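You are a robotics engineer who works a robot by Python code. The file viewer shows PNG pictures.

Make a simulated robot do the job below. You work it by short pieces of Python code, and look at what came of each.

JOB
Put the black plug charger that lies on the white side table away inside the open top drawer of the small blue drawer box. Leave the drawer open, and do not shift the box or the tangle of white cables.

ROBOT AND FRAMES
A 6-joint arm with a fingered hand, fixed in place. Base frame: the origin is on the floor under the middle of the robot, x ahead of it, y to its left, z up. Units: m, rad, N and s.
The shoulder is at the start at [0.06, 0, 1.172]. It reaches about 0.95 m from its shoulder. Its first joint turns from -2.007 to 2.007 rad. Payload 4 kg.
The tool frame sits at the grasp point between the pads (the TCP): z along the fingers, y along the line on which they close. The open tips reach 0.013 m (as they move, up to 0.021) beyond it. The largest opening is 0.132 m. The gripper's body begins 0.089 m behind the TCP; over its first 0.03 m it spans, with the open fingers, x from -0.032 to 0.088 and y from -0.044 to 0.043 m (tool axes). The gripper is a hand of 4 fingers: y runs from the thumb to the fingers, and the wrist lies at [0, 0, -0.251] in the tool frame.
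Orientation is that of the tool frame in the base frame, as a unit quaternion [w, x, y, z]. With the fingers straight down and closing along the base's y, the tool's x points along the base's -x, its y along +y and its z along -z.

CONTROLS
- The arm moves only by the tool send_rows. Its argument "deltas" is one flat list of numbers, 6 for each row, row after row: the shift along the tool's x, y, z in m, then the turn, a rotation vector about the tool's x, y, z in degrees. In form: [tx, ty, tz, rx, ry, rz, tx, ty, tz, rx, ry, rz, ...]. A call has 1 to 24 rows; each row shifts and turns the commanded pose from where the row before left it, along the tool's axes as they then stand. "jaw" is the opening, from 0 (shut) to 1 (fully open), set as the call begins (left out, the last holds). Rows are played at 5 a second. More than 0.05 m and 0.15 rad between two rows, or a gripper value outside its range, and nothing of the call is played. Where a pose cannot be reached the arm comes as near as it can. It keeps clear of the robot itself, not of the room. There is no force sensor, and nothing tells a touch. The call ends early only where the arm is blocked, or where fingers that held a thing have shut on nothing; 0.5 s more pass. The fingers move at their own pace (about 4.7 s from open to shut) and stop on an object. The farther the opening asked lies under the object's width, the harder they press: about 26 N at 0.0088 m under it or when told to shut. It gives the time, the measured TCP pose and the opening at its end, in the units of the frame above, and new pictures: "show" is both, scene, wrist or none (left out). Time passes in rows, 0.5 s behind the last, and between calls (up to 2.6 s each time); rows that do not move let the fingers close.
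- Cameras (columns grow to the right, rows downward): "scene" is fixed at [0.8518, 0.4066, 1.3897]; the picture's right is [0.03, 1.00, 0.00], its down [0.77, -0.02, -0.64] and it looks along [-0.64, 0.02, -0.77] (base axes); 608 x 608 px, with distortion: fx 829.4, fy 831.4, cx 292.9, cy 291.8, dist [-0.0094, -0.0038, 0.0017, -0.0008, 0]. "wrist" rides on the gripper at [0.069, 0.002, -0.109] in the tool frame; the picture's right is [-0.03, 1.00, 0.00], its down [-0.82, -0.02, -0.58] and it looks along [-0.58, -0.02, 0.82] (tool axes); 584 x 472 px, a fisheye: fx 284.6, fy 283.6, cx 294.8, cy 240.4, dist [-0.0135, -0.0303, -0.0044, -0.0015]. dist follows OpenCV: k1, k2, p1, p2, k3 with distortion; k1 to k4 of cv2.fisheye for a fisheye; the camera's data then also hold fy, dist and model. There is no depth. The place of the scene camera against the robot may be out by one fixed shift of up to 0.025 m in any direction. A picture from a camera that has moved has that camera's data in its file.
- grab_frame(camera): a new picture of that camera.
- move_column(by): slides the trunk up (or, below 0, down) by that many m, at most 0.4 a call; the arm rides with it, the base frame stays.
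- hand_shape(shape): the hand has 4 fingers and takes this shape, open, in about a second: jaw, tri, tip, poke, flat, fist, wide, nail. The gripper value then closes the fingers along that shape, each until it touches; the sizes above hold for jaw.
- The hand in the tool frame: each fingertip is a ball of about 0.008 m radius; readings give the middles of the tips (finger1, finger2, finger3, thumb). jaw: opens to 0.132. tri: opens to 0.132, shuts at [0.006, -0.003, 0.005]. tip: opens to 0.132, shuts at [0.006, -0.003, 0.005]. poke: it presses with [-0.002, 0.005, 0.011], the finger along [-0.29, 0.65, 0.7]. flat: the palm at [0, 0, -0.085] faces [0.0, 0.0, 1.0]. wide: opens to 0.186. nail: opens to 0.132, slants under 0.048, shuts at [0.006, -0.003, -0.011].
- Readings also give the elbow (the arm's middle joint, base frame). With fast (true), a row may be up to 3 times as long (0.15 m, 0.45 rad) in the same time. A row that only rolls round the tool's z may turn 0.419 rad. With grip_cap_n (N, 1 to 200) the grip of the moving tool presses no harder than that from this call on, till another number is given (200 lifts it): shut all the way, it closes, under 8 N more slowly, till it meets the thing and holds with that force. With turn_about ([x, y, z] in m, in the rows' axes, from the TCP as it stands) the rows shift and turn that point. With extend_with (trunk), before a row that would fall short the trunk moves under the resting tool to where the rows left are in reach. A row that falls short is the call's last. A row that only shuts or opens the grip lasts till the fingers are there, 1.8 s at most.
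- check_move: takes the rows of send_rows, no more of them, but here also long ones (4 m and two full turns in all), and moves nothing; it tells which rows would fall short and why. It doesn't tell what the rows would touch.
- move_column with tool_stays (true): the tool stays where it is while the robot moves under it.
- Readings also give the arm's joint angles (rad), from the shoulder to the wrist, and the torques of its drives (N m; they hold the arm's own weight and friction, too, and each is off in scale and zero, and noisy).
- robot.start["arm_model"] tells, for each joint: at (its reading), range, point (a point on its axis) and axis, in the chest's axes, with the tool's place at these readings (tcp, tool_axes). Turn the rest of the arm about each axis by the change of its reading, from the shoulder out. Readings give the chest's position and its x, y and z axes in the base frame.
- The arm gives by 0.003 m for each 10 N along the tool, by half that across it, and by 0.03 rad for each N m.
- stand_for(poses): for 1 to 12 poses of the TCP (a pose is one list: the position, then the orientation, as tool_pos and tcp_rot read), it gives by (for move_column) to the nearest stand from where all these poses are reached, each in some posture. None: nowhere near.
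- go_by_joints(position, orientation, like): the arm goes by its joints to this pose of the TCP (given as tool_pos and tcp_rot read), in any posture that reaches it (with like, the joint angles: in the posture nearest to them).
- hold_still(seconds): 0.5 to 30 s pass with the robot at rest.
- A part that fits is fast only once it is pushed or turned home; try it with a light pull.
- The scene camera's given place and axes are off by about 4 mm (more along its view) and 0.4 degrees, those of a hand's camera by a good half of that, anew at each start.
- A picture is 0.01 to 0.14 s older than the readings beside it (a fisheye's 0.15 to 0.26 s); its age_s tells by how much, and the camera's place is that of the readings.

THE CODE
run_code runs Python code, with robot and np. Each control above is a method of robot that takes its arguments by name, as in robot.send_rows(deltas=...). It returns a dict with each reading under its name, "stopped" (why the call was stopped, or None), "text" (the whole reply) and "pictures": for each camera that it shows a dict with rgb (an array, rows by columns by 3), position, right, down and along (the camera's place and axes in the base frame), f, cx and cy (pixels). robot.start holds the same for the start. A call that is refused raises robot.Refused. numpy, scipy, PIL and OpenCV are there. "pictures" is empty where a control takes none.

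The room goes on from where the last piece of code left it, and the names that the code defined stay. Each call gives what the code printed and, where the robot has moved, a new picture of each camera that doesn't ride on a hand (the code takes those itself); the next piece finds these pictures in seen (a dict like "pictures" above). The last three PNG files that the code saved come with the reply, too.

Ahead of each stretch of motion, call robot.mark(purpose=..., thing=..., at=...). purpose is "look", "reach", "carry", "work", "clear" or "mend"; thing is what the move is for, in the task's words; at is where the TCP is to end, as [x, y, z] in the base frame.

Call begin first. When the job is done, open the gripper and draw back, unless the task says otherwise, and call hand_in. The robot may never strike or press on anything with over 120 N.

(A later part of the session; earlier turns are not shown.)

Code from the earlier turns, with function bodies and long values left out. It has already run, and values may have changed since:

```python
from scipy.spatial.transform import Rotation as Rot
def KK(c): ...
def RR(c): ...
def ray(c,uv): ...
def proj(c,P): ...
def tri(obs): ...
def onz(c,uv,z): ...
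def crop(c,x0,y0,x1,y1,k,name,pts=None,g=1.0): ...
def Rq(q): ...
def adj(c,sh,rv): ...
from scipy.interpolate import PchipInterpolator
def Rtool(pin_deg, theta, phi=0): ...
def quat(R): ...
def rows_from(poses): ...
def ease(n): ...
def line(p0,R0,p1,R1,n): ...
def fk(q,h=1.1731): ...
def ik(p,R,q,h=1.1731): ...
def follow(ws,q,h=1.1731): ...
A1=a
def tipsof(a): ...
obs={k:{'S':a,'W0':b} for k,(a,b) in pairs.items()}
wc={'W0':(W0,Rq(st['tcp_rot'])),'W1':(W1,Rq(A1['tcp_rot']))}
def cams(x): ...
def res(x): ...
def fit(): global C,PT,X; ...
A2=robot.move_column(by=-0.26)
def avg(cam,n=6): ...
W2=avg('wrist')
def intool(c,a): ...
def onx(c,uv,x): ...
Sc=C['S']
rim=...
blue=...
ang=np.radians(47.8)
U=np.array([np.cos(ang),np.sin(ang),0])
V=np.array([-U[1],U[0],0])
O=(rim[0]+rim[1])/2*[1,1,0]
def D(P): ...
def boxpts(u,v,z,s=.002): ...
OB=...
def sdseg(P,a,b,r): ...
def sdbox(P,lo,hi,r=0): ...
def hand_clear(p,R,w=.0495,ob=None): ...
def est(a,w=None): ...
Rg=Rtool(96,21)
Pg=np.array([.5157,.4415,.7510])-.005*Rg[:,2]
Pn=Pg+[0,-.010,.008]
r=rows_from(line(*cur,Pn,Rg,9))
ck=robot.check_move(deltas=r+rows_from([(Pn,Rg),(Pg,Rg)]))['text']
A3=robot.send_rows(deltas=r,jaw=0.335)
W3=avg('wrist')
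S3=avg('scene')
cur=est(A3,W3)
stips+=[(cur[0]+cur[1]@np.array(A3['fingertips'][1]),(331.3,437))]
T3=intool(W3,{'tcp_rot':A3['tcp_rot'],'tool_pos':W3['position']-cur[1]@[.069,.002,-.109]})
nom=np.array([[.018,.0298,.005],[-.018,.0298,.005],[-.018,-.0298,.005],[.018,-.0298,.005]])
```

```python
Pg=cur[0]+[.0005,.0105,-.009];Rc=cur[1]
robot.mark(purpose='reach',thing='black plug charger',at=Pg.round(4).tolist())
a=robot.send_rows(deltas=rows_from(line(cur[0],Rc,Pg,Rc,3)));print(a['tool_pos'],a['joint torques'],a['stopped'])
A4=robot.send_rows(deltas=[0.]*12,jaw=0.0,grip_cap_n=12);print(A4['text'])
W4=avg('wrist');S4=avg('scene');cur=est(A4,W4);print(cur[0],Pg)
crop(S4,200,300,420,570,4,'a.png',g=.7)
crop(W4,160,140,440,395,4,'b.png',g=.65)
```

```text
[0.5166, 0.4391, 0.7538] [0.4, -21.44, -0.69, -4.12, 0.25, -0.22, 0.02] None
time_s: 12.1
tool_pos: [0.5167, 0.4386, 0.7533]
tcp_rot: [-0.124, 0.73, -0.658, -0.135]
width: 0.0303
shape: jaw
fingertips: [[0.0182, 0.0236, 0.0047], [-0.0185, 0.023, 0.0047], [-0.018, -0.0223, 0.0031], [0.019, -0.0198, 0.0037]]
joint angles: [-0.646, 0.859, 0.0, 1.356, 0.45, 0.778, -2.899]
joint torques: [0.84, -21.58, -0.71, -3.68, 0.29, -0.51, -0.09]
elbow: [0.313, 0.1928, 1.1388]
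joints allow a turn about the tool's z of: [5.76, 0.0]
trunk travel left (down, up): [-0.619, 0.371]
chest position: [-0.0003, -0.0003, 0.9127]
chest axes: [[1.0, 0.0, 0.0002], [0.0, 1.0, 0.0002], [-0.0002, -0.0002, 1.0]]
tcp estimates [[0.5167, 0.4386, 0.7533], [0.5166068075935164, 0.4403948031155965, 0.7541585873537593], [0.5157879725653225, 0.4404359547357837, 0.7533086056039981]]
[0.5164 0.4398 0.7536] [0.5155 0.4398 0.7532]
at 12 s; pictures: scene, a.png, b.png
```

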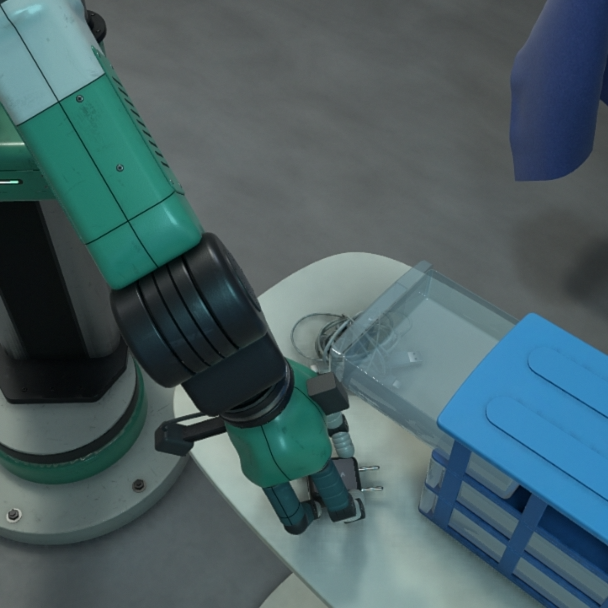

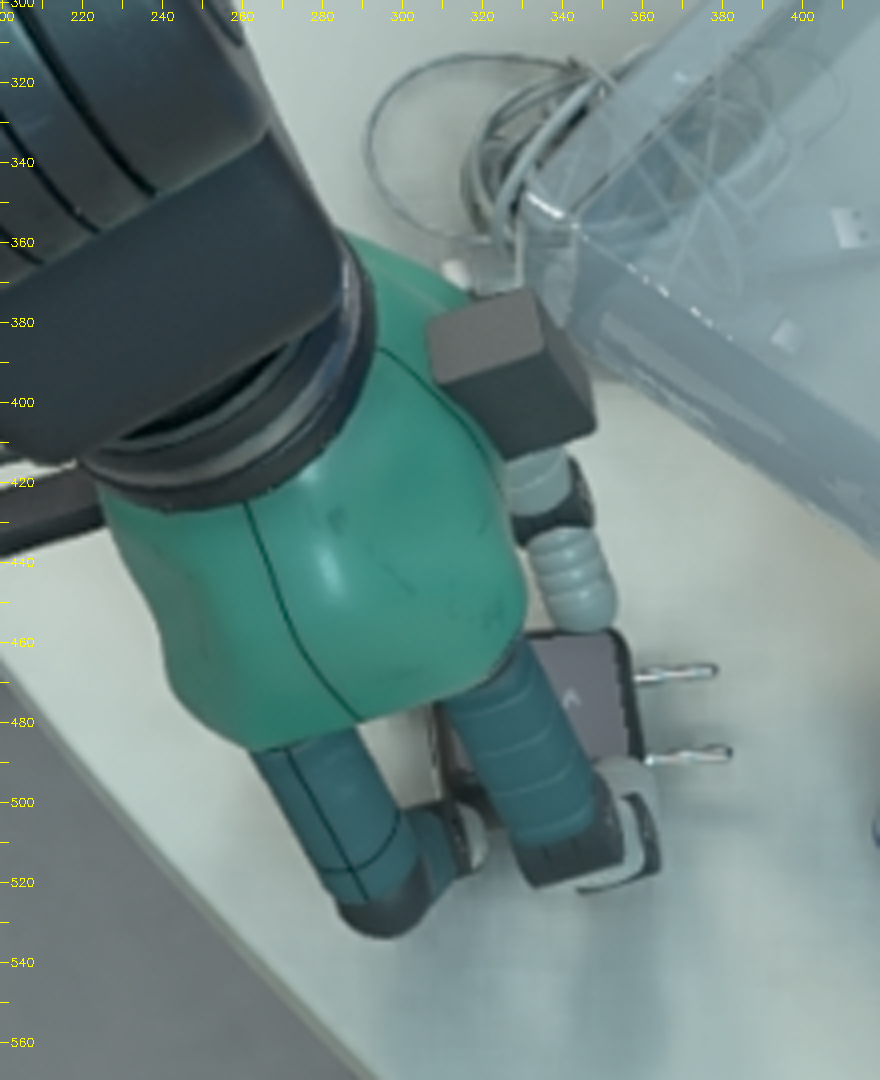

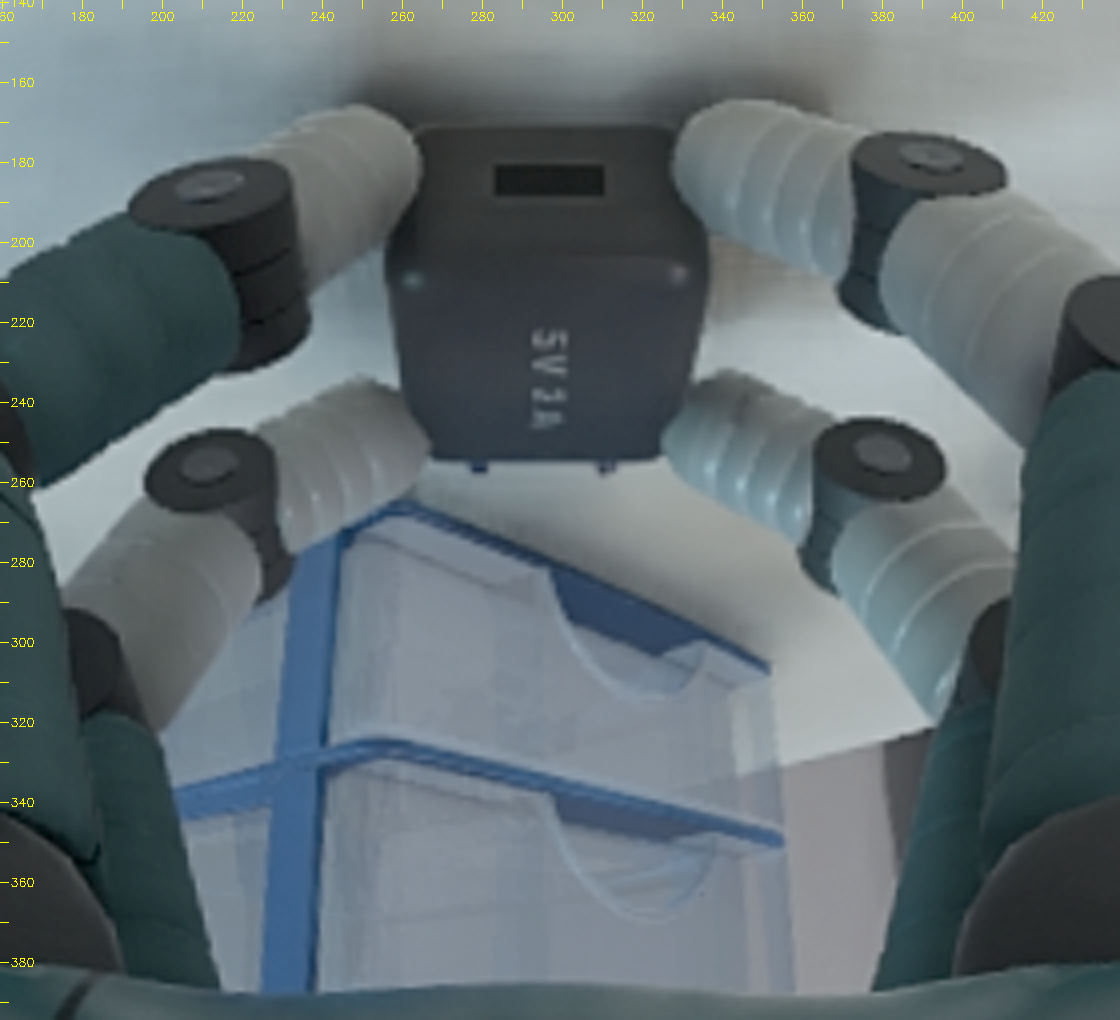

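```python
Pg=(Pg+cur[0])/2;Rc=Rtool(96,21.2)
Pl=Pg+[.001,-.019,.020]
for p,R in line(Pg,Rc,Pl,Rc,4): print(hand_clear(p,R,.031,('front','near')))
robot.mark(purpose='carry',thing='black plug charger',at=[0.463,0.525,0.850])
A5=robot.send_rows(deltas=rows_from(line(Pg,Rc,Pl,Rc,4)));print(A5['text'])
W5=avg('wrist');S5=avg('scene');cur=est(A5,W5);print(cur[0],Pl)
crop(S5,200,300,420,570,4,'a.png',g=.7)
crop(W5,160,140,440,395,4,'b.png',g=.65)
```

```text
{'front': ('fing', 4.5), 'near': ('fing', 11.2)}
{'front': ('fing', 5.3), 'near': ('fing', 13.2)}
{'front': ('fing', 7.7), 'near': ('fing', 17.1)}
{'front': ('fing', 11.0), 'near': ('fing', 21.3)}
{'front': ('fing', 13.4), 'near': ('fing', 23.9)}
time_s: 13.3
tool_pos: [0.5163, 0.4206, 0.7725]
tcp_rot: [-0.124, 0.73, -0.659, -0.134]
width: 0.0303
shape: jaw
fingertips: [[0.0178, 0.023, 0.0052], [-0.0185, 0.023, 0.0047], [-0.0182, -0.0226, 0.0046], [0.0187, -0.0212, 0.0049]]
joint angles: [-0.618, 0.805, 0.0, 1.403, 0.45, 0.794, -2.923]
joint torques: [0.92, -22.7, -0.71, -4.92, 0.33, -0.17, 0.01]
elbow: [0.3084, 0.1804, 1.1533]
joints allow a turn about the tool's z of: [5.934, 0.0]
trunk travel left (down, up): [-0.619, 0.371]
chest position: [-0.0001, -0.0003, 0.9127]
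chest axes: [[1.0, 0.0, 0.0], [0.0, 1.0, 0.0001], [0.0, -0.0001, 1.0]]
tcp estimates [[0.5163, 0.4206, 0.7725], [0.5167838509183551, 0.42044465648598217, 0.7728897279158409], [0.5168575580727087, 0.4206281619529182, 0.7732347661649573]]
[0.5166 0.4206 0.7729] [0.5169 0.4208 0.7734]
at 13 s; pictures: scene, a.png, b.png
```

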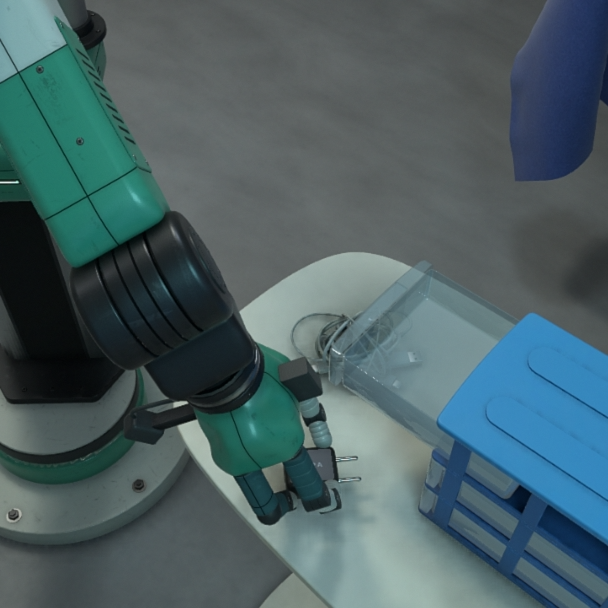

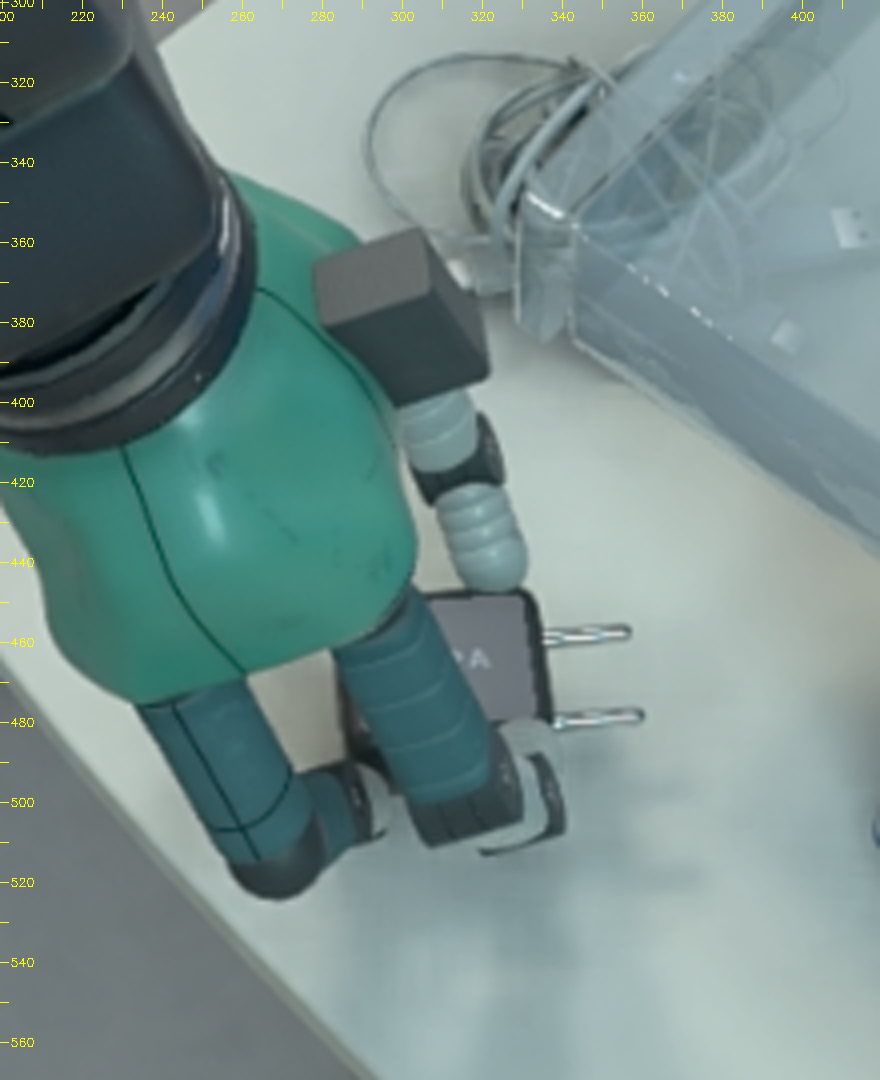

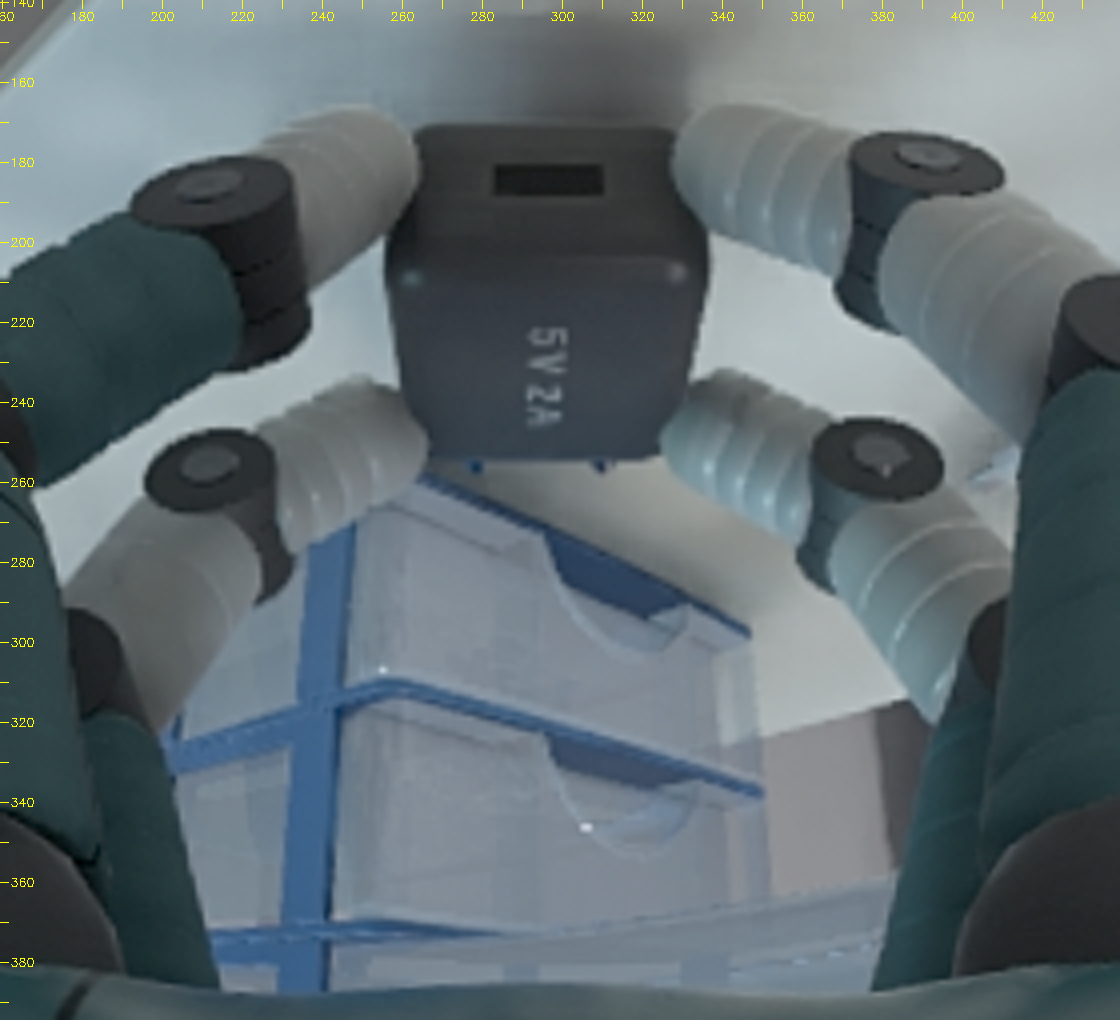

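```python
from scipy.interpolate import CubicSpline
Rlev=Rtool(95,0);Rrel=Rc.T@Rlev
def ch_clear(p,R):
    out={}
    for n,Q in OB.items():
        P=(Q-p)@(R@Rrel)
        out[n]=round(1000*float(min(sdbox(P,[-.026,-.017,-.020],[.016,.017,.004],.002).min(),sdbox(P,[-.047,-.0115,-.010],[-.026,.0115,-.006]).min())),1)
    return out
Ph=O+.030*U+[0,0,.897]
Pl=(Pl+cur[0])/2
wp=np.array([[*Pl,96],[.517,.413,.83,94],[.510,.418,.885,85],[.485,.455,.910,65],[*Ph,48.5]])
sarc=np.r_[0,np.cumsum(np.linalg.norm(np.diff(wp[:,:3],axis=0),axis=1))];sp=CubicSpline(sarc/sarc[-1],wp,bc_type='natural')
path=[(sp(s)[:3],Rtool(sp(s)[3],21.2)) for s in ease(19)]
for p,R in path: print(p,min(v[1] for v in hand_clear(p,R,.031).values()),min(ch_clear(p,R).values()))
Rp=path[-1][1]
for u,z in[(.030,.888),(.031,.880),(.033,.873),(.037,.864),(.041,.856),(.044,.850)]:
    p=O+u*U+[0,0,z];print(u,z,hand_clear(p,Rp,.046),ch_clear(p,Rp))
rc=rows_from(path);print(robot.check_move(deltas=rc)['text'])
```

```text
[0.5168 0.4207 0.7731] 13.6 41.8
[0.5168 0.42   0.7774] 13.6 38.5
[0.5169 0.419  0.7842] 12.2 33.8
[0.517  0.4176 0.7933] 10.6 27.7
[0.5171 0.416  0.8044] 9.3 19.3
[0.5171 0.4144 0.8174] 10.1 15.1
[0.517  0.4128 0.8321] 11.0 16.3
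[0.5165 0.4117 0.8484] 11.0 17.3
[0.515  0.4123 0.865 ] 14.2 17.4
[0.5116 0.4159 0.8805] 16.7 23.9
[0.5057 0.4239 0.8934] 21.1 27.4
[0.4977 0.4356 0.9029] 19.3 32.1
[0.4889 0.4489 0.9086] 21.0 36.6
[0.4805 0.4621 0.9107] 23.0 38.7
[0.473  0.4743 0.9098] 22.2 37.8
[0.4664 0.4852 0.9073] 19.7 35.5
[0.4608 0.4946 0.9041] 17.0 32.9
[0.4562 0.5024 0.9011] 15.0 30.7
[0.4528 0.5082 0.8986] 13.9 28.3
[0.4506 0.5119 0.897 ] 13.4 26.5
0.03 0.888 {'front': ('fing', 7.0), 'near': ('fing', 16.5), 'far': ('fing', 16.8), 'top': ('fing', 27.0)} {'front': 20.8, 'near': 42.2, 'far': 42.2, 'top': 17.7}
0.031 0.88 {'front': ('fing', 4.5), 'near': ('fing', 10.7), 'far': ('fing', 10.9), 'top': ('fing', 23.9)} {'front': 16.0, 'near': 39.4, 'far': 39.4, 'top': 9.8}
0.033 0.873 {'front': ('fing', 3.4), 'near': ('fing', 4.9), 'far': ('fing', 5.2), 'top': ('fing', 21.5)} {'front': 15.2, 'near': 38.1, 'far': 38.1, 'top': 2.8}
0.037 0.864 {'front': ('fing', 2.2), 'near': ('fing', -0.1), 'far': ('fing', 0.4), 'top': ('fing', 17.6)} {'front': 18.9, 'near': 37.9, 'far': 37.9, 'top': -1.5}
0.041 0.856 {'front': ('fing', 3.0), 'near': ('fing', -2.1), 'far': ('fing', -1.5), 'top': ('fing', 15.7)} {'front': 22.9, 'near': 37.9, 'far': 37.9, 'top': 2.0}
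0.044 0.85 {'front': ('fing', 3.6), 'near': ('fing', -3.6), 'far': ('fing', -2.9), 'top': ('fing', 14.9)} {'front': 25.9, 'near': 37.9, 'far': 37.9, 'top': 8.0}
every row is in reach
fingertips at the last pose, as now bent (base frame): [[0.424, 0.517, 0.885], [0.446, 0.542, 0.898], [0.48, 0.512, 0.898], [0.456, 0.487, 0.885]]
at 13 s; pictures: scene
```

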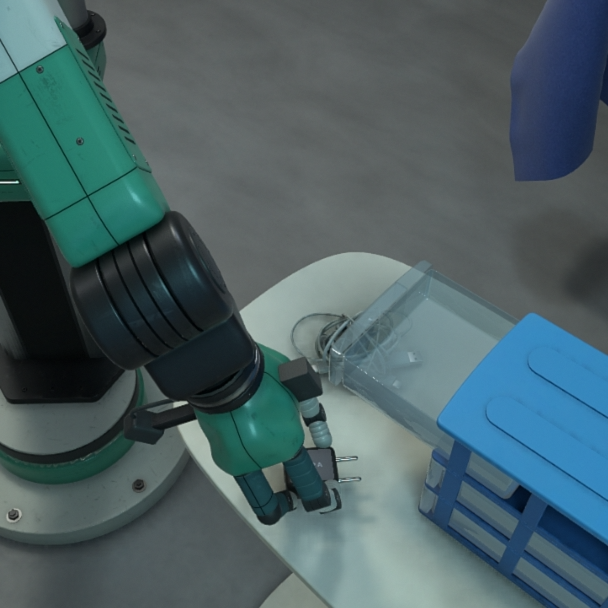

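```python
TW=adj(T3,X[6:9],X[9:12])
print('held  dip f1',onx(TW,(391.5,178),.0265),'f2',onx(TW,(380,252.5),-.0095),'f3',onx(TW,(211.5,255),-.0095),'th',onx(TW,(211.5,185.5),.027))
print('0.0455 dip f1',onx(TW,(406,180),.0265),'f2',onx(TW,(392,254),-.0095),'f3',onx(TW,(198,257),-.0095),'th',onx(TW,(192.5,188),.027))
OB['near']=boxpts((0,.12),(-.059,-.0565),(.828,.867));OB['far']=boxpts((0,.12),(.0565,.059),(.828,.867))
def hand_clear(p,R,w=.0495,ob=None):
    out={};d=(w-.0495)/2
    for n,Q in OB.items():
        if ob and n not in ob: continue
        P=(Q-p)@R
        f=[sdbox(P,[-.034,-.045,-.14],[.034,.045,-.085],.006).min(),sdbox(P,[-.054,-.011,-.138],[-.03,.013,-.105]).min(),sdbox(P,[.03,-.022,-.135],[.088,.022,-.095]).min()]
        for sx in(1,-1):
            for sy in(1,-1):
                th=(sx,sy)==(1,-1)
                yz=[(.032+d,.005),(.038+.8*d,-.017),(.057+.4*d,-.042),(.030,-.088)] if th else [(.032+d,.005),(.046+.75*d,-.013),(.053+.35*d,-.046),(.030,-.088)]
                J=[(sx*.018,sy*y,z) for y,z in yz]
                f+=[sdseg(P,J[i],J[i+1],r).min() for i,r in enumerate((.0085,.010 if th else .0092,.011))]
        out[n]=round(float(min(f))*1000,1)
    return out
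for u,z,th in[(.031,.897,10),(.031,.888,10),(.031,.880,10),(.032,.873,10),(.036,.865,13),(.041,.858,17),(.045,.853,20),(.046,.850,21.2)]:
    p=O+u*U-.0015*V+[0,0,z];R=Rtool(48.3,th);print(u,z,th,hand_clear(p,R,.031),ch_clear(p,R)['top'])
print(hand_clear(p,R,.039))
```

```text
held  dip f1 [ 0.0265  0.0411 -0.008 ] f2 [-0.0095  0.0403 -0.0107] f3 [-0.0095 -0.0379 -0.0098] th [ 0.027  -0.0301 -0.013 ]
0.0455 dip f1 [ 0.0265  0.047  -0.0096] f2 [-0.0095  0.0459 -0.0121] f3 [-0.0095 -0.0443 -0.0113] th [ 0.027  -0.0378 -0.0141]
0.031 0.897 10 {'front': 15.6, 'near': 30.4, 'far': 32.4, 'top': 28.5} 17.1
0.031 0.888 10 {'front': 8.4, 'near': 26.1, 'far': 26.3, 'top': 25.0} 8.5
0.031 0.88 10 {'front': 4.1, 'near': 22.9, 'far': 20.5, 'top': 23.7} 3.5
0.032 0.873 10 {'front': 3.7, 'near': 18.0, 'far': 15.5, 'top': 22.7} 2.1
0.036 0.865 13 {'front': 5.1, 'near': 12.6, 'far': 11.0, 'top': 18.9} -0.5
0.041 0.858 17 {'front': 6.7, 'near': 8.9, 'far': 8.4, 'top': 15.4} 3.0
0.045 0.853 20 {'front': 7.6, 'near': 4.5, 'far': 6.3, 'top': 13.2} 5.8
0.046 0.85 21.2 {'front': 6.9, 'near': 2.0, 'far': 5.2, 'top': 13.3} 8.0
{'front': 6.9, 'near': 0.4, 'far': 3.1, 'top': 13.3}
at 13 s; pictures: none, as the robot has not moved
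```

```python
def ch_clear(p,R):
    out={}
    for n,Q in OB.items():
        P=(Q-p)@(R@Rrel)
        out[n]=round(1000*float(min(sdbox(P,[-.026,-.017,-.004],[.016,.017,.020],.002).min(),sdbox(P,[-.047,-.0115,.006],[-.026,.0115,.010]).min())),1)
    return out
T1,T2=intool(C['S'],A1),intool(C['S'],A2)
print('thumb pip',tri([(T1,(136,243)),(T2,(191,503.5)),(TW,(126,250))]))
print('f1 pip',onx(TW,(465,223),.028),'f2 dip',tri([(T1,(243.5,122)),(T2,(259.5,386))])[0],'thumb dip',tri([(T1,(181,250)),(T2,(218.5,496.5))])[0])
for u,z,th in[(.033,.897,12),(.033,.888,12),(.033,.880,12),(.035,.873,12),(.039,.865,14),(.043,.858,17),(.045,.853,20),(.046,.8505,21.2)]:
    p=O+u*U+[0,0,z];R=Rtool(48.3,th);print(u,z,th,hand_clear(p,R,.031),ch_clear(p,R)['top'])
Ph=O+.032*U+[0,0,.900]
wp=np.array([[*Pl,96,21.2],[.518,.411,.83,94,20.5],[.511,.416,.885,85,18],[.485,.455,.913,65,14.5],[*Ph,48.3,12]])
sarc=np.r_[0,np.cumsum(np.linalg.norm(np.diff(wp[:,:3],axis=0),axis=1))];sp=CubicSpline(sarc/sarc[-1],wp,bc_type='natural')
path=[(sp(s)[:3],Rtool(*sp(s)[3:])) for s in ease(19)]
print([(min(hand_clear(p,R,.031).values()),min(ch_clear(p,R).values())) for p,R in path])
rc=rows_from(path);print(robot.check_move(deltas=rc)['text'])
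```

```text
thumb pip (array([ 0.0195, -0.0545, -0.0452]), [array([-2.5,  3.5]), array([ 0.6, -1.3]), array([1.5, 2.7])])
f1 pip [ 0.028   0.0553 -0.0448] f2 dip [-0.0268  0.0446 -0.0145] thumb dip [ 0.0073 -0.0441 -0.024 ]
0.033 0.897 12 {'front': 16.4, 'near': 31.3, 'far': 30.9, 'top': 27.1} 4.9
0.033 0.888 12 {'front': 9.7, 'near': 27.3, 'far': 24.8, 'top': 23.2} 3.5
0.033 0.88 12 {'front': 6.1, 'near': 24.4, 'far': 19.0, 'top': 21.7} 3.8
0.035 0.873 12 {'front': 6.6, 'near': 19.3, 'far': 13.9, 'top': 19.7} 8.6
0.039 0.865 14 {'front': 7.7, 'near': 13.9, 'far': 9.5, 'top': 15.9} 14.4
0.043 0.858 17 {'front': 8.6, 'near': 10.0, 'far': 6.9, 'top': 13.5} 15.7
0.045 0.853 20 {'front': 7.6, 'near': 5.6, 'far': 4.9, 'top': 13.2} 16.6
0.046 0.8505 21.2 {'front': 7.1, 'near': 3.4, 'far': 3.9, 'top': 13.1} 17.5
[(14.6, 55.6), (15.0, 52.0), (14.0, 46.4), (12.9, 39.7), (12.1, 32.6), (13.3, 22.9), (14.3, 17.7), (14.1, 18.6), (16.0, 18.0), (18.0, 14.9), (21.8, 16.7), (23.2, 16.6), (25.5, 21.8), (28.0, 23.9), (27.5, 23.2), (25.1, 22.2), (22.4, 17.4), (20.3, 13.2), (19.0, 9.9), (18.4, 7.6)]
every row is in reach
fingertips at the last pose, as now bent (base frame): [[0.424, 0.517, 0.891], [0.448, 0.543, 0.898], [0.481, 0.513, 0.898], [0.456, 0.487, 0.891]]
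at 13 s; pictures: scene
```

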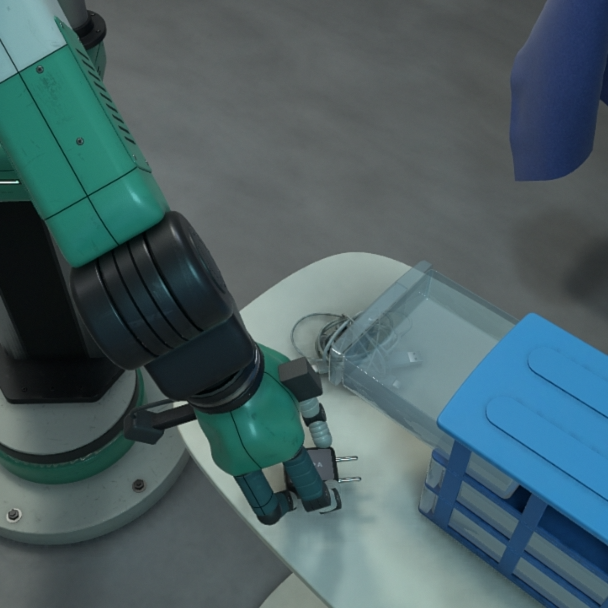

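```python
Ph=O+.028*U+[0,0,.899];wp[-1,:3]=Ph
sarc=np.r_[0,np.cumsum(np.linalg.norm(np.diff(wp[:,:3],axis=0),axis=1))];sp=CubicSpline(sarc/sarc[-1],wp,bc_type='natural')
path=[(sp(s)[:3],Rtool(*sp(s)[3:])) for s in ease(19)]
robot.mark(purpose='carry',thing='black plug charger',at=(O+.046*U+[0,0,.8505]).round(4).tolist())
A6=robot.send_rows(deltas=rows_from(path));print(A6['text'])
W6=avg('wrist');S6=avg('scene');cur=est(A6,W6);print(cur[0],Ph,D(cur[0]),Rot.from_matrix(path[-1][1].T@cur[1]).as_rotvec(degrees=True))
crop(S6,280,220,560,480,4,'a.png',g=.8)
crop(W6,100,90,500,395,3,'b.png',g=.7)
```

```text
time_s: 17.5
tool_pos: [0.4499, 0.5104, 0.8983]
tcp_rot: [0.094, -0.409, 0.907, 0.04]
width: 0.0303
shape: jaw
fingertips: [[0.0178, 0.023, 0.0052], [-0.0185, 0.023, 0.0047], [-0.0182, -0.0226, 0.0046], [0.0187, -0.0212, 0.0049]]
joint angles: [-0.929, 0.742, 0.0, 1.052, -0.023, 1.145, -1.48]
joint torques: [0.81, -21.99, -0.69, -5.36, 0.12, -0.35, -0.06]
elbow: [0.2339, 0.231, 1.1757]
joints allow a turn about the tool's z of: [4.363, -1.396]
trunk travel left (down, up): [-0.619, 0.371]
chest position: [-0.0001, -0.0002, 0.9127]
chest axes: [[1.0, 0.0, 0.0], [0.0, 1.0, 0.0], [0.0, 0.0, 1.0]]
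tcp estimates [[0.4499, 0.5104, 0.8983], [0.4488304335859112, 0.5115373162929772, 0.8986407904340037], [0.44991735844680847, 0.5115150588884468, 0.8980010298230848]]
[0.4495 0.5112 0.8983] [0.4493 0.5104 0.899 ] [[0.0287 0.0003 0.8983]] [ 0.1977  0.2775 -0.2656]
at 18 s; pictures: scene, a.png, b.png
```

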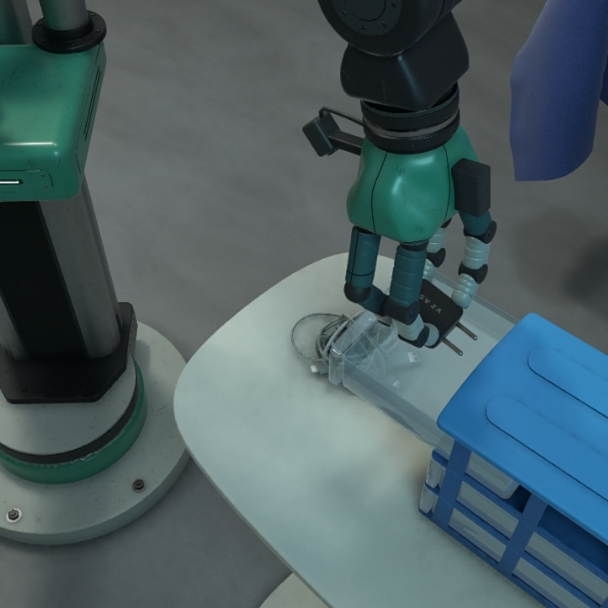

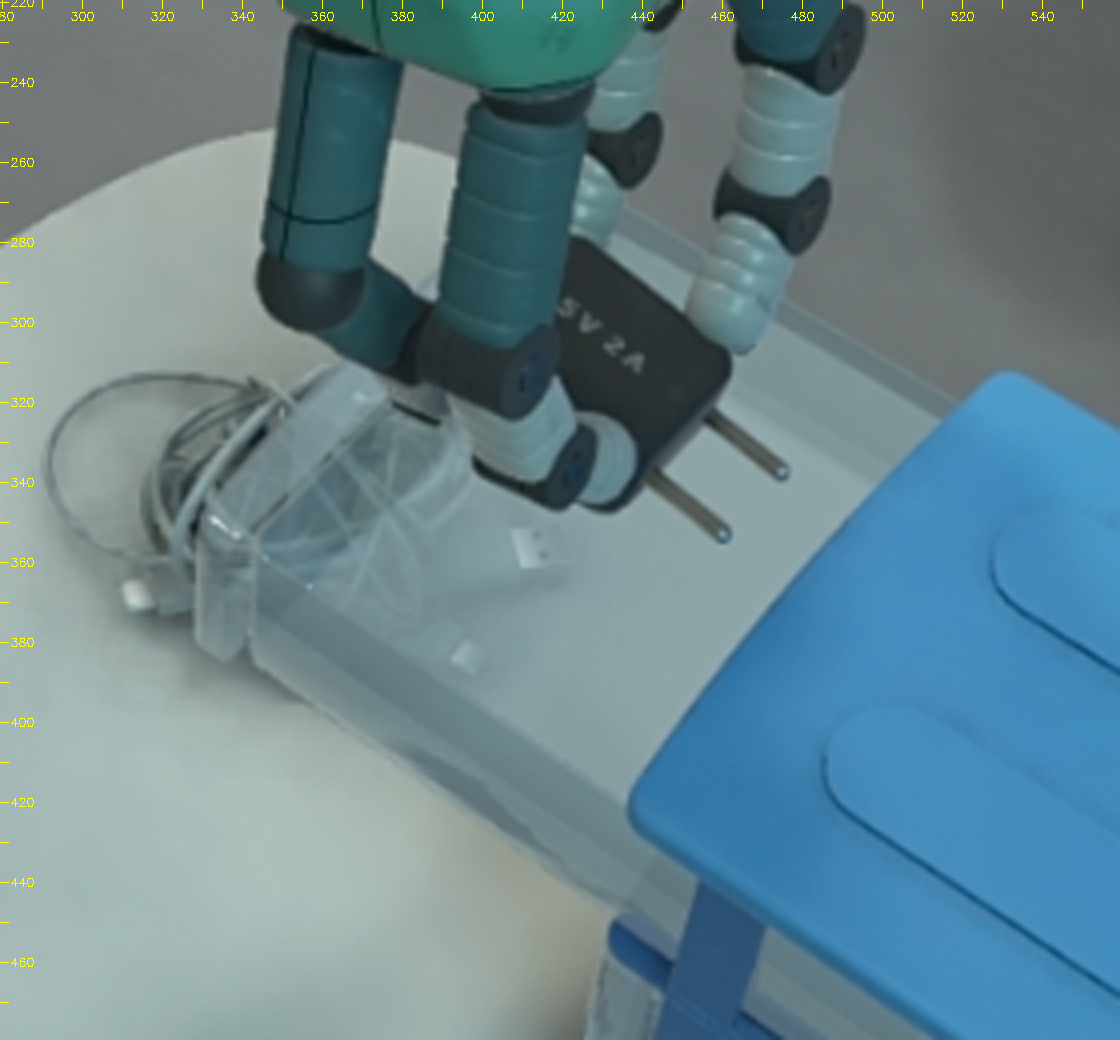

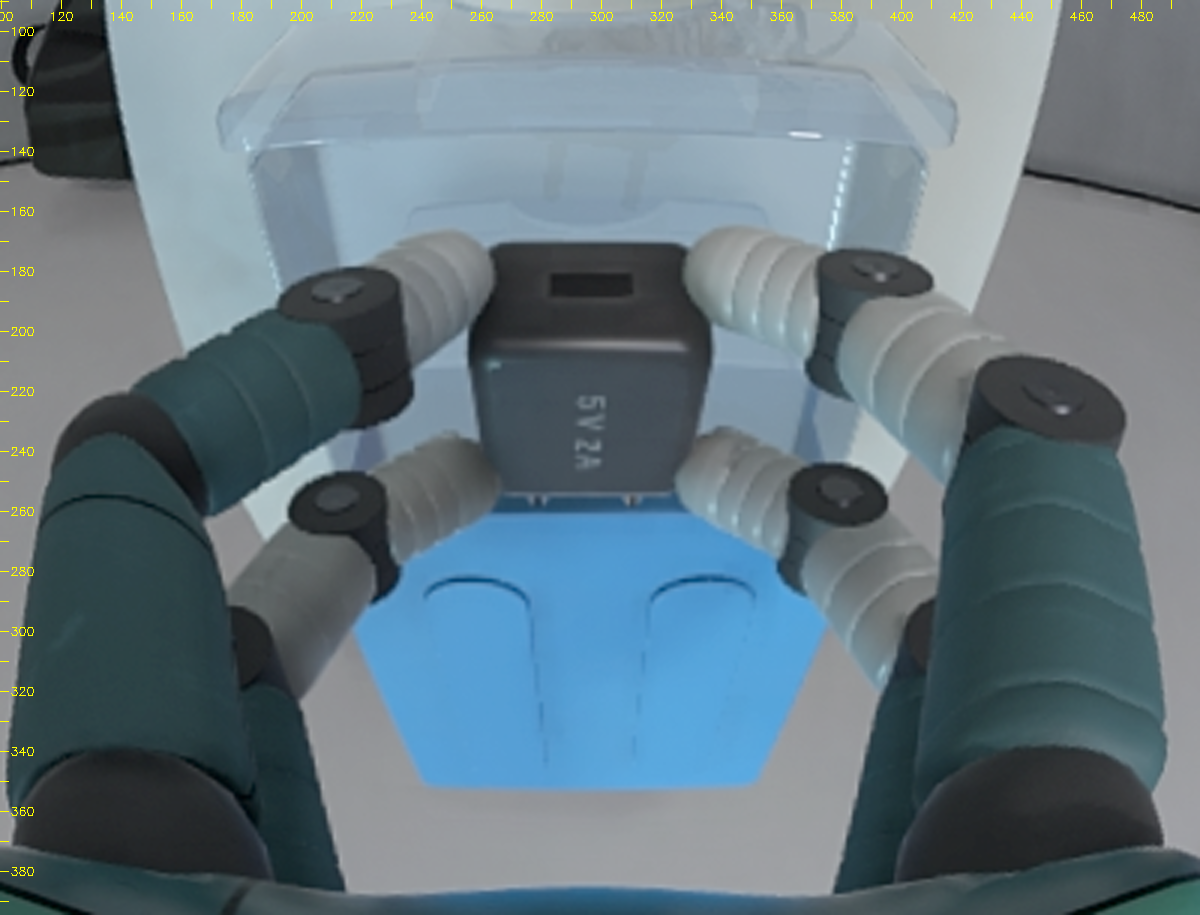

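```python
Wc=adj(W6,cur[1]@X[6:9],cur[1]@X[9:12]);Sc=C['S']
Tn=intool(Wc,{'tcp_rot':A6['tcp_rot'],'tool_pos':W6['position']-cur[1]@[.069,.002,-.109]})
print('tcp by cam',D(W6['position']-cur[1]@[.069,.002,-.109]))
for n,s_,w_ in[('label',(429.5,303),(296.5,233.7)),('pin1',(475.5,337.7),(310,256)),('pin2',(460.7,353.5),(278.5,256)),('tip2',(461,296.5),(340,247)),('dnear',(343.5,355.5),(183,143)),('dfar',(431,269),(407,142)),('floorfar',(426.7,298.5),(386.5,115))]:
    P,e=tri([(Sc,s_),(Wc,w_)]);print(n,D(P),e)
print('rim',D([onz(Wc,p,.866) for p in[(182.5,147),(191,185),(408,146),(403,172),(296,132.5)]]))
print('lid',D([onz(Wc,p,.875) for p in[(296,261),(241,351),(352,350.5)]]),D(onz(Sc,(477,364),.875)))
for z in(.826,.829,.832): print(z,D([onz(Wc,p,z) for p in[(381.5,140),(377,168),(203,113.5),(389,113),(296,110)]]),D(onz(Sc,(426.7,298.5),z)))
print('shelf top',[D(tri([(Sc,(432,450.5)),(C['W2'],(272,339.5)),(C['W3'],(254,382.5))])[0])],'table',D(tri([(Sc,(418.5,511.5)),(C['W2'],(273.5,252)),(C['W3'],(258.5,261))])[0]))
crop(W6,165,90,430,200,5,'b.png',g=1.6)
```

```text
tcp by cam [[0.0292 0.0003 0.898 ]]
label [[0.0328 0.002  0.9001]] [array([ 0.2, -0.1]), array([-0.3, -0.2])]
pin1 [[0.0712 0.0102 0.882 ]] [array([-0.1,  0.1]), array([0.2, 0.1])]
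pin2 [[ 0.0708 -0.009   0.8819]] [array([ 0., -0.]), array([0., 0.])]
tip2 [[0.0461 0.0243 0.8973]] [array([-0.2,  0.2]), array([0.4, 0.3])]
dnear [[-0.0002 -0.0563  0.8648]] [array([ 0.7, -0. ]), array([-0.7, -0.6])]
dfar [[0.0003 0.0587 0.8663]] [array([ 0.6, -0.5]), array([-0.9, -0.6])]
floorfar [[0.0011 0.0588 0.8281]] [array([ 0.1, -0.1]), array([-0.1, -0.1])]
rim [[ 0.002  -0.0563  0.866 ]
 [ 0.0269 -0.0573  0.866 ]
 [ 0.0031  0.0604  0.866 ]
 [ 0.0197  0.0611  0.866 ]
 [-0.0021  0.0025  0.866 ]]
lid [[ 0.0845  0.0015  0.875 ]
 [ 0.2552 -0.065   0.875 ]
 [ 0.2568  0.0657  0.875 ]] [[ 0.0833 -0.0043  0.875 ]]
0.826 [[ 0.0205  0.0589  0.826 ]
 [ 0.0431  0.0591  0.826 ]
 [-0.0008 -0.0555  0.826 ]
 [ 0.0004  0.0611  0.826 ]
 [ 0.0009  0.0027  0.826 ]] [[0.0002 0.0603 0.826 ]]
0.829 [[ 0.019   0.0578  0.829 ]
 [ 0.0412  0.0581  0.829 ]
 [-0.0019 -0.0545  0.829 ]
 [-0.0008  0.06    0.829 ]
 [-0.0002  0.0027  0.829 ]] [[0.0014 0.058  0.829 ]]
0.832 [[ 0.0176  0.0568  0.832 ]
 [ 0.0393  0.0571  0.832 ]
 [-0.003  -0.0534  0.832 ]
 [-0.0019  0.0589  0.832 ]
 [-0.0013  0.0026  0.832 ]] [[0.0025 0.0557 0.832 ]]
shelf top [array([[ 0.0893, -0.0604,  0.8266]])] table [[ 0.0909 -0.0614  0.7339]]
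at 18 s; pictures: b.png
```

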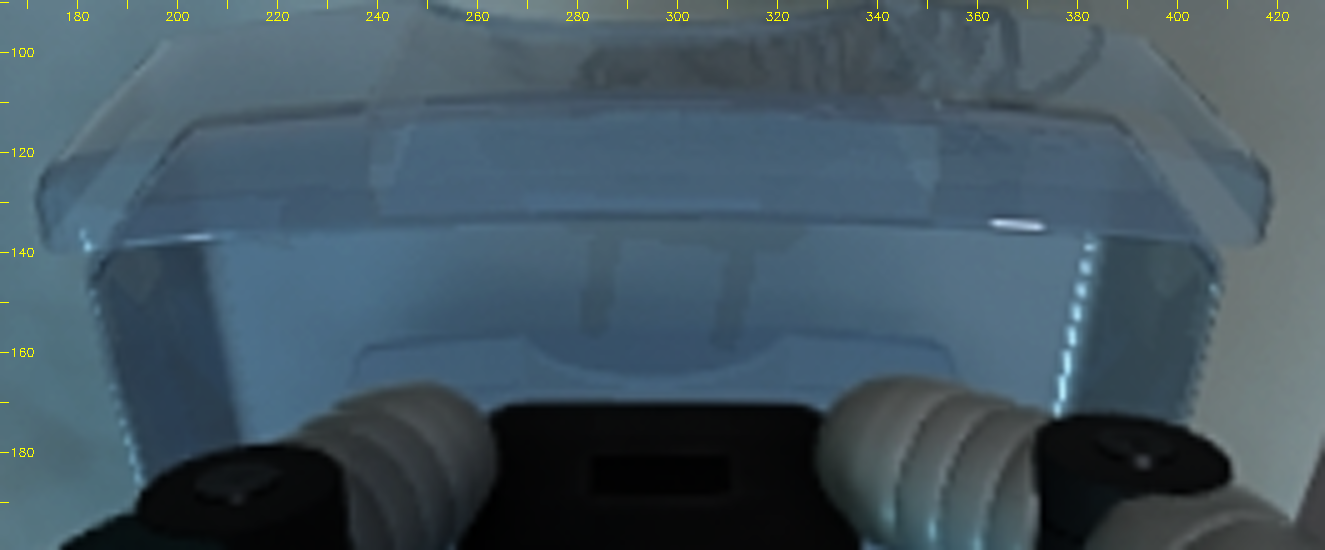

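```python
p0=(cur[0]+Ph)/2;d0=D(p0)[0]
wd=np.array([[*d0,12],[.0325,.0007,.884,12],[.036,.0008,.872,12.5],[.0415,.0008,.860,16],[.046,.0008,.8503,21.2]])
sa=np.r_[0,np.cumsum(np.linalg.norm(np.diff(wd[:,:3],axis=0),axis=1))];sp=PchipInterpolator(sa/sa[-1],wd)
pd=[(O+w[0]*U+w[1]*V+[0,0,w[2]],Rtool(48.3,w[3])) for w in sp(ease(12))]
Pp,Rp=pd[-1]
robot.mark(purpose='carry',thing='black plug charger',at=Pp.round(4).tolist())
A7=robot.send_rows(deltas=rows_from(pd));print(A7['text'])
W7=avg('wrist');S7=avg('scene');cur=est(A7,W7);print(D(cur[0]))
crop(S7,280,220,560,480,4,'a.png',g=.8)
crop(W7,80,40,520,395,3,'b.png',g=.9)
```

```text
time_s: 20.2
tool_pos: [0.4613, 0.5245, 0.851]
tcp_rot: [0.168, -0.4, 0.898, 0.072]
width: 0.0297
shape: jaw
fingertips: [[0.0178, 0.023, 0.0052], [-0.0185, 0.023, 0.0047], [-0.0182, -0.0226, 0.0046], [0.0177, -0.0214, 0.0043]]
joint angles: [-0.934, 0.717, 0.0, 1.304, -0.061, 0.757, -1.438]
joint torques: [0.48, -22.01, -0.75, -5.07, -0.04, -0.66, 0.02]
elbow: [0.2302, 0.2297, 1.1833]
joints allow a turn about the tool's z of: [4.363, -1.571]
trunk travel left (down, up): [-0.619, 0.371]
chest position: [-0.0002, -0.0003, 0.9127]
chest axes: [[1.0, 0.0, 0.0001], [0.0, 1.0, 0.0001], [-0.0001, -0.0001, 1.0]]
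tcp estimates [[0.4613, 0.5245, 0.851], [0.4610857069302988, 0.5246689366337534, 0.8504196681918089], [0.4614206226770633, 0.5251202322036543, 0.8503927854436634]]
[[0.0467 0.0007 0.8506]]
at 20 s; pictures: scene, a.png, b.png
```

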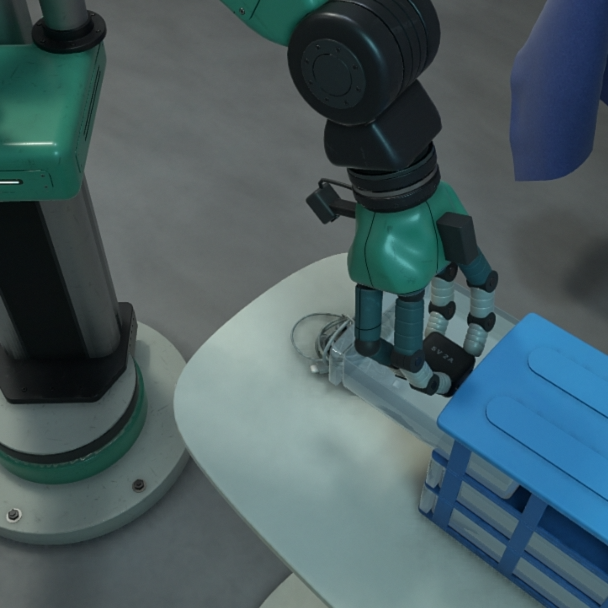

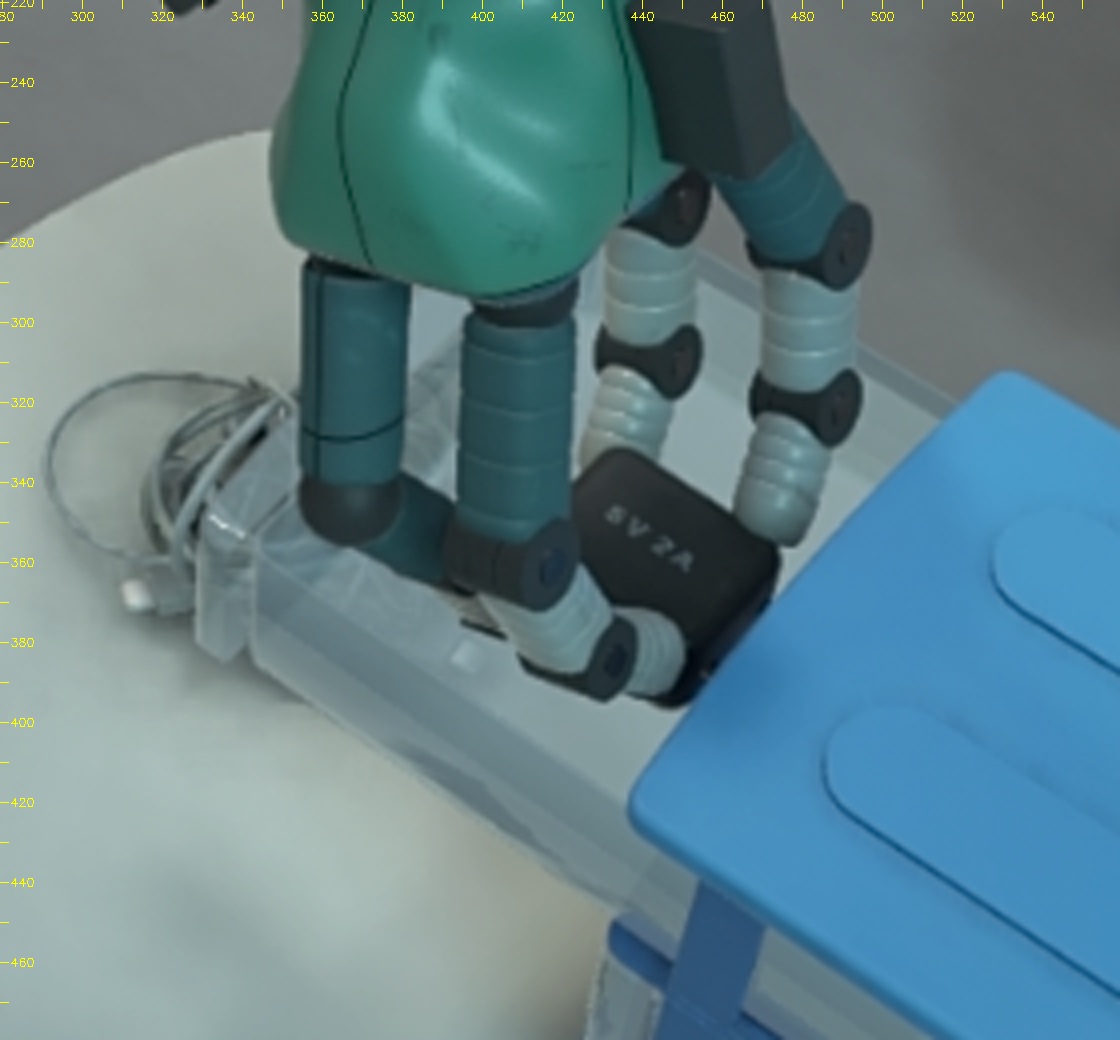

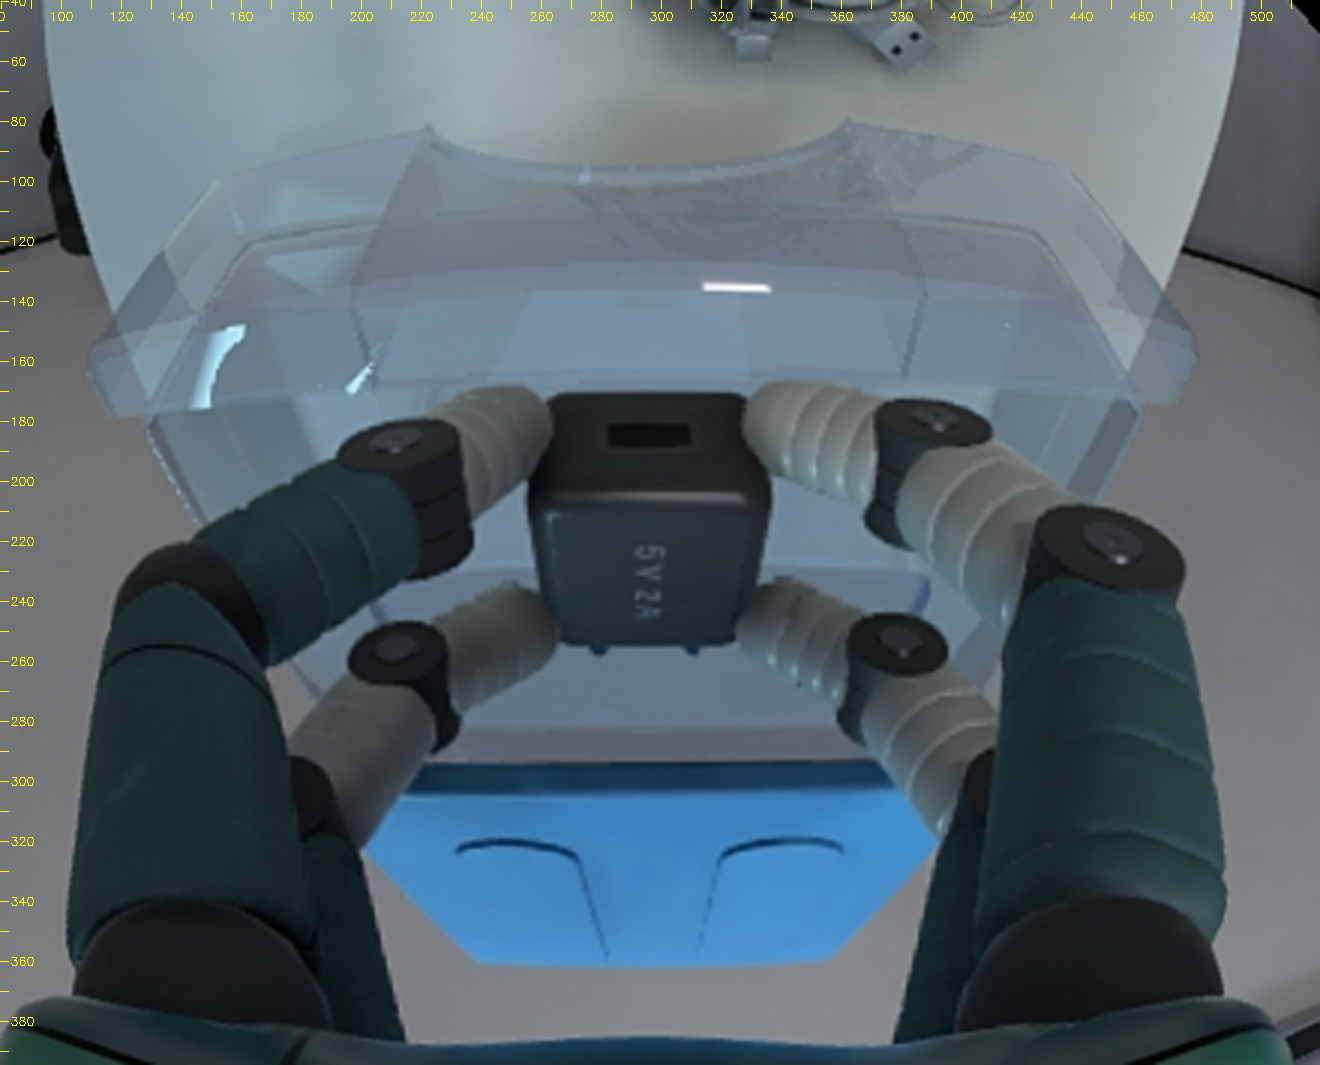

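```python
Wd=adj(W7,cur[1]@X[6:9],cur[1]@X[9:12])
print('floor corner',D(tri([(Sc,(426.7,298.5)),(Wd,(423,119))])[0]),'label',D(tri([(Sc,(442,354)),(Wd,(296,233.7))])[0]))
Pend=Pp-.03*U+[0,0,.125]
robot.mark(purpose='clear',thing='black plug charger',at=Pend.round(4).tolist())
A8=robot.send_rows(deltas=[0.]*6,jaw=0.295);print(A8['width'],A8['fingertips'],A8['stopped'])
W8=avg('wrist');S8=avg('scene')
crop(S8,280,220,560,480,4,'a.png',g=.8)
crop(W8,80,40,520,395,3,'b.png',g=.9)
```

```text
floor corner [[0.0012 0.0578 0.8286]] label [[0.0516 0.0021 0.8523]]
0.0373 [[0.018, 0.026, 0.0038], [-0.0186, 0.0257, 0.0051], [-0.0185, -0.025, 0.0049], [0.0178, -0.0264, 0.0053]] None
at 21 s; pictures: scene, a.png, b.png
```

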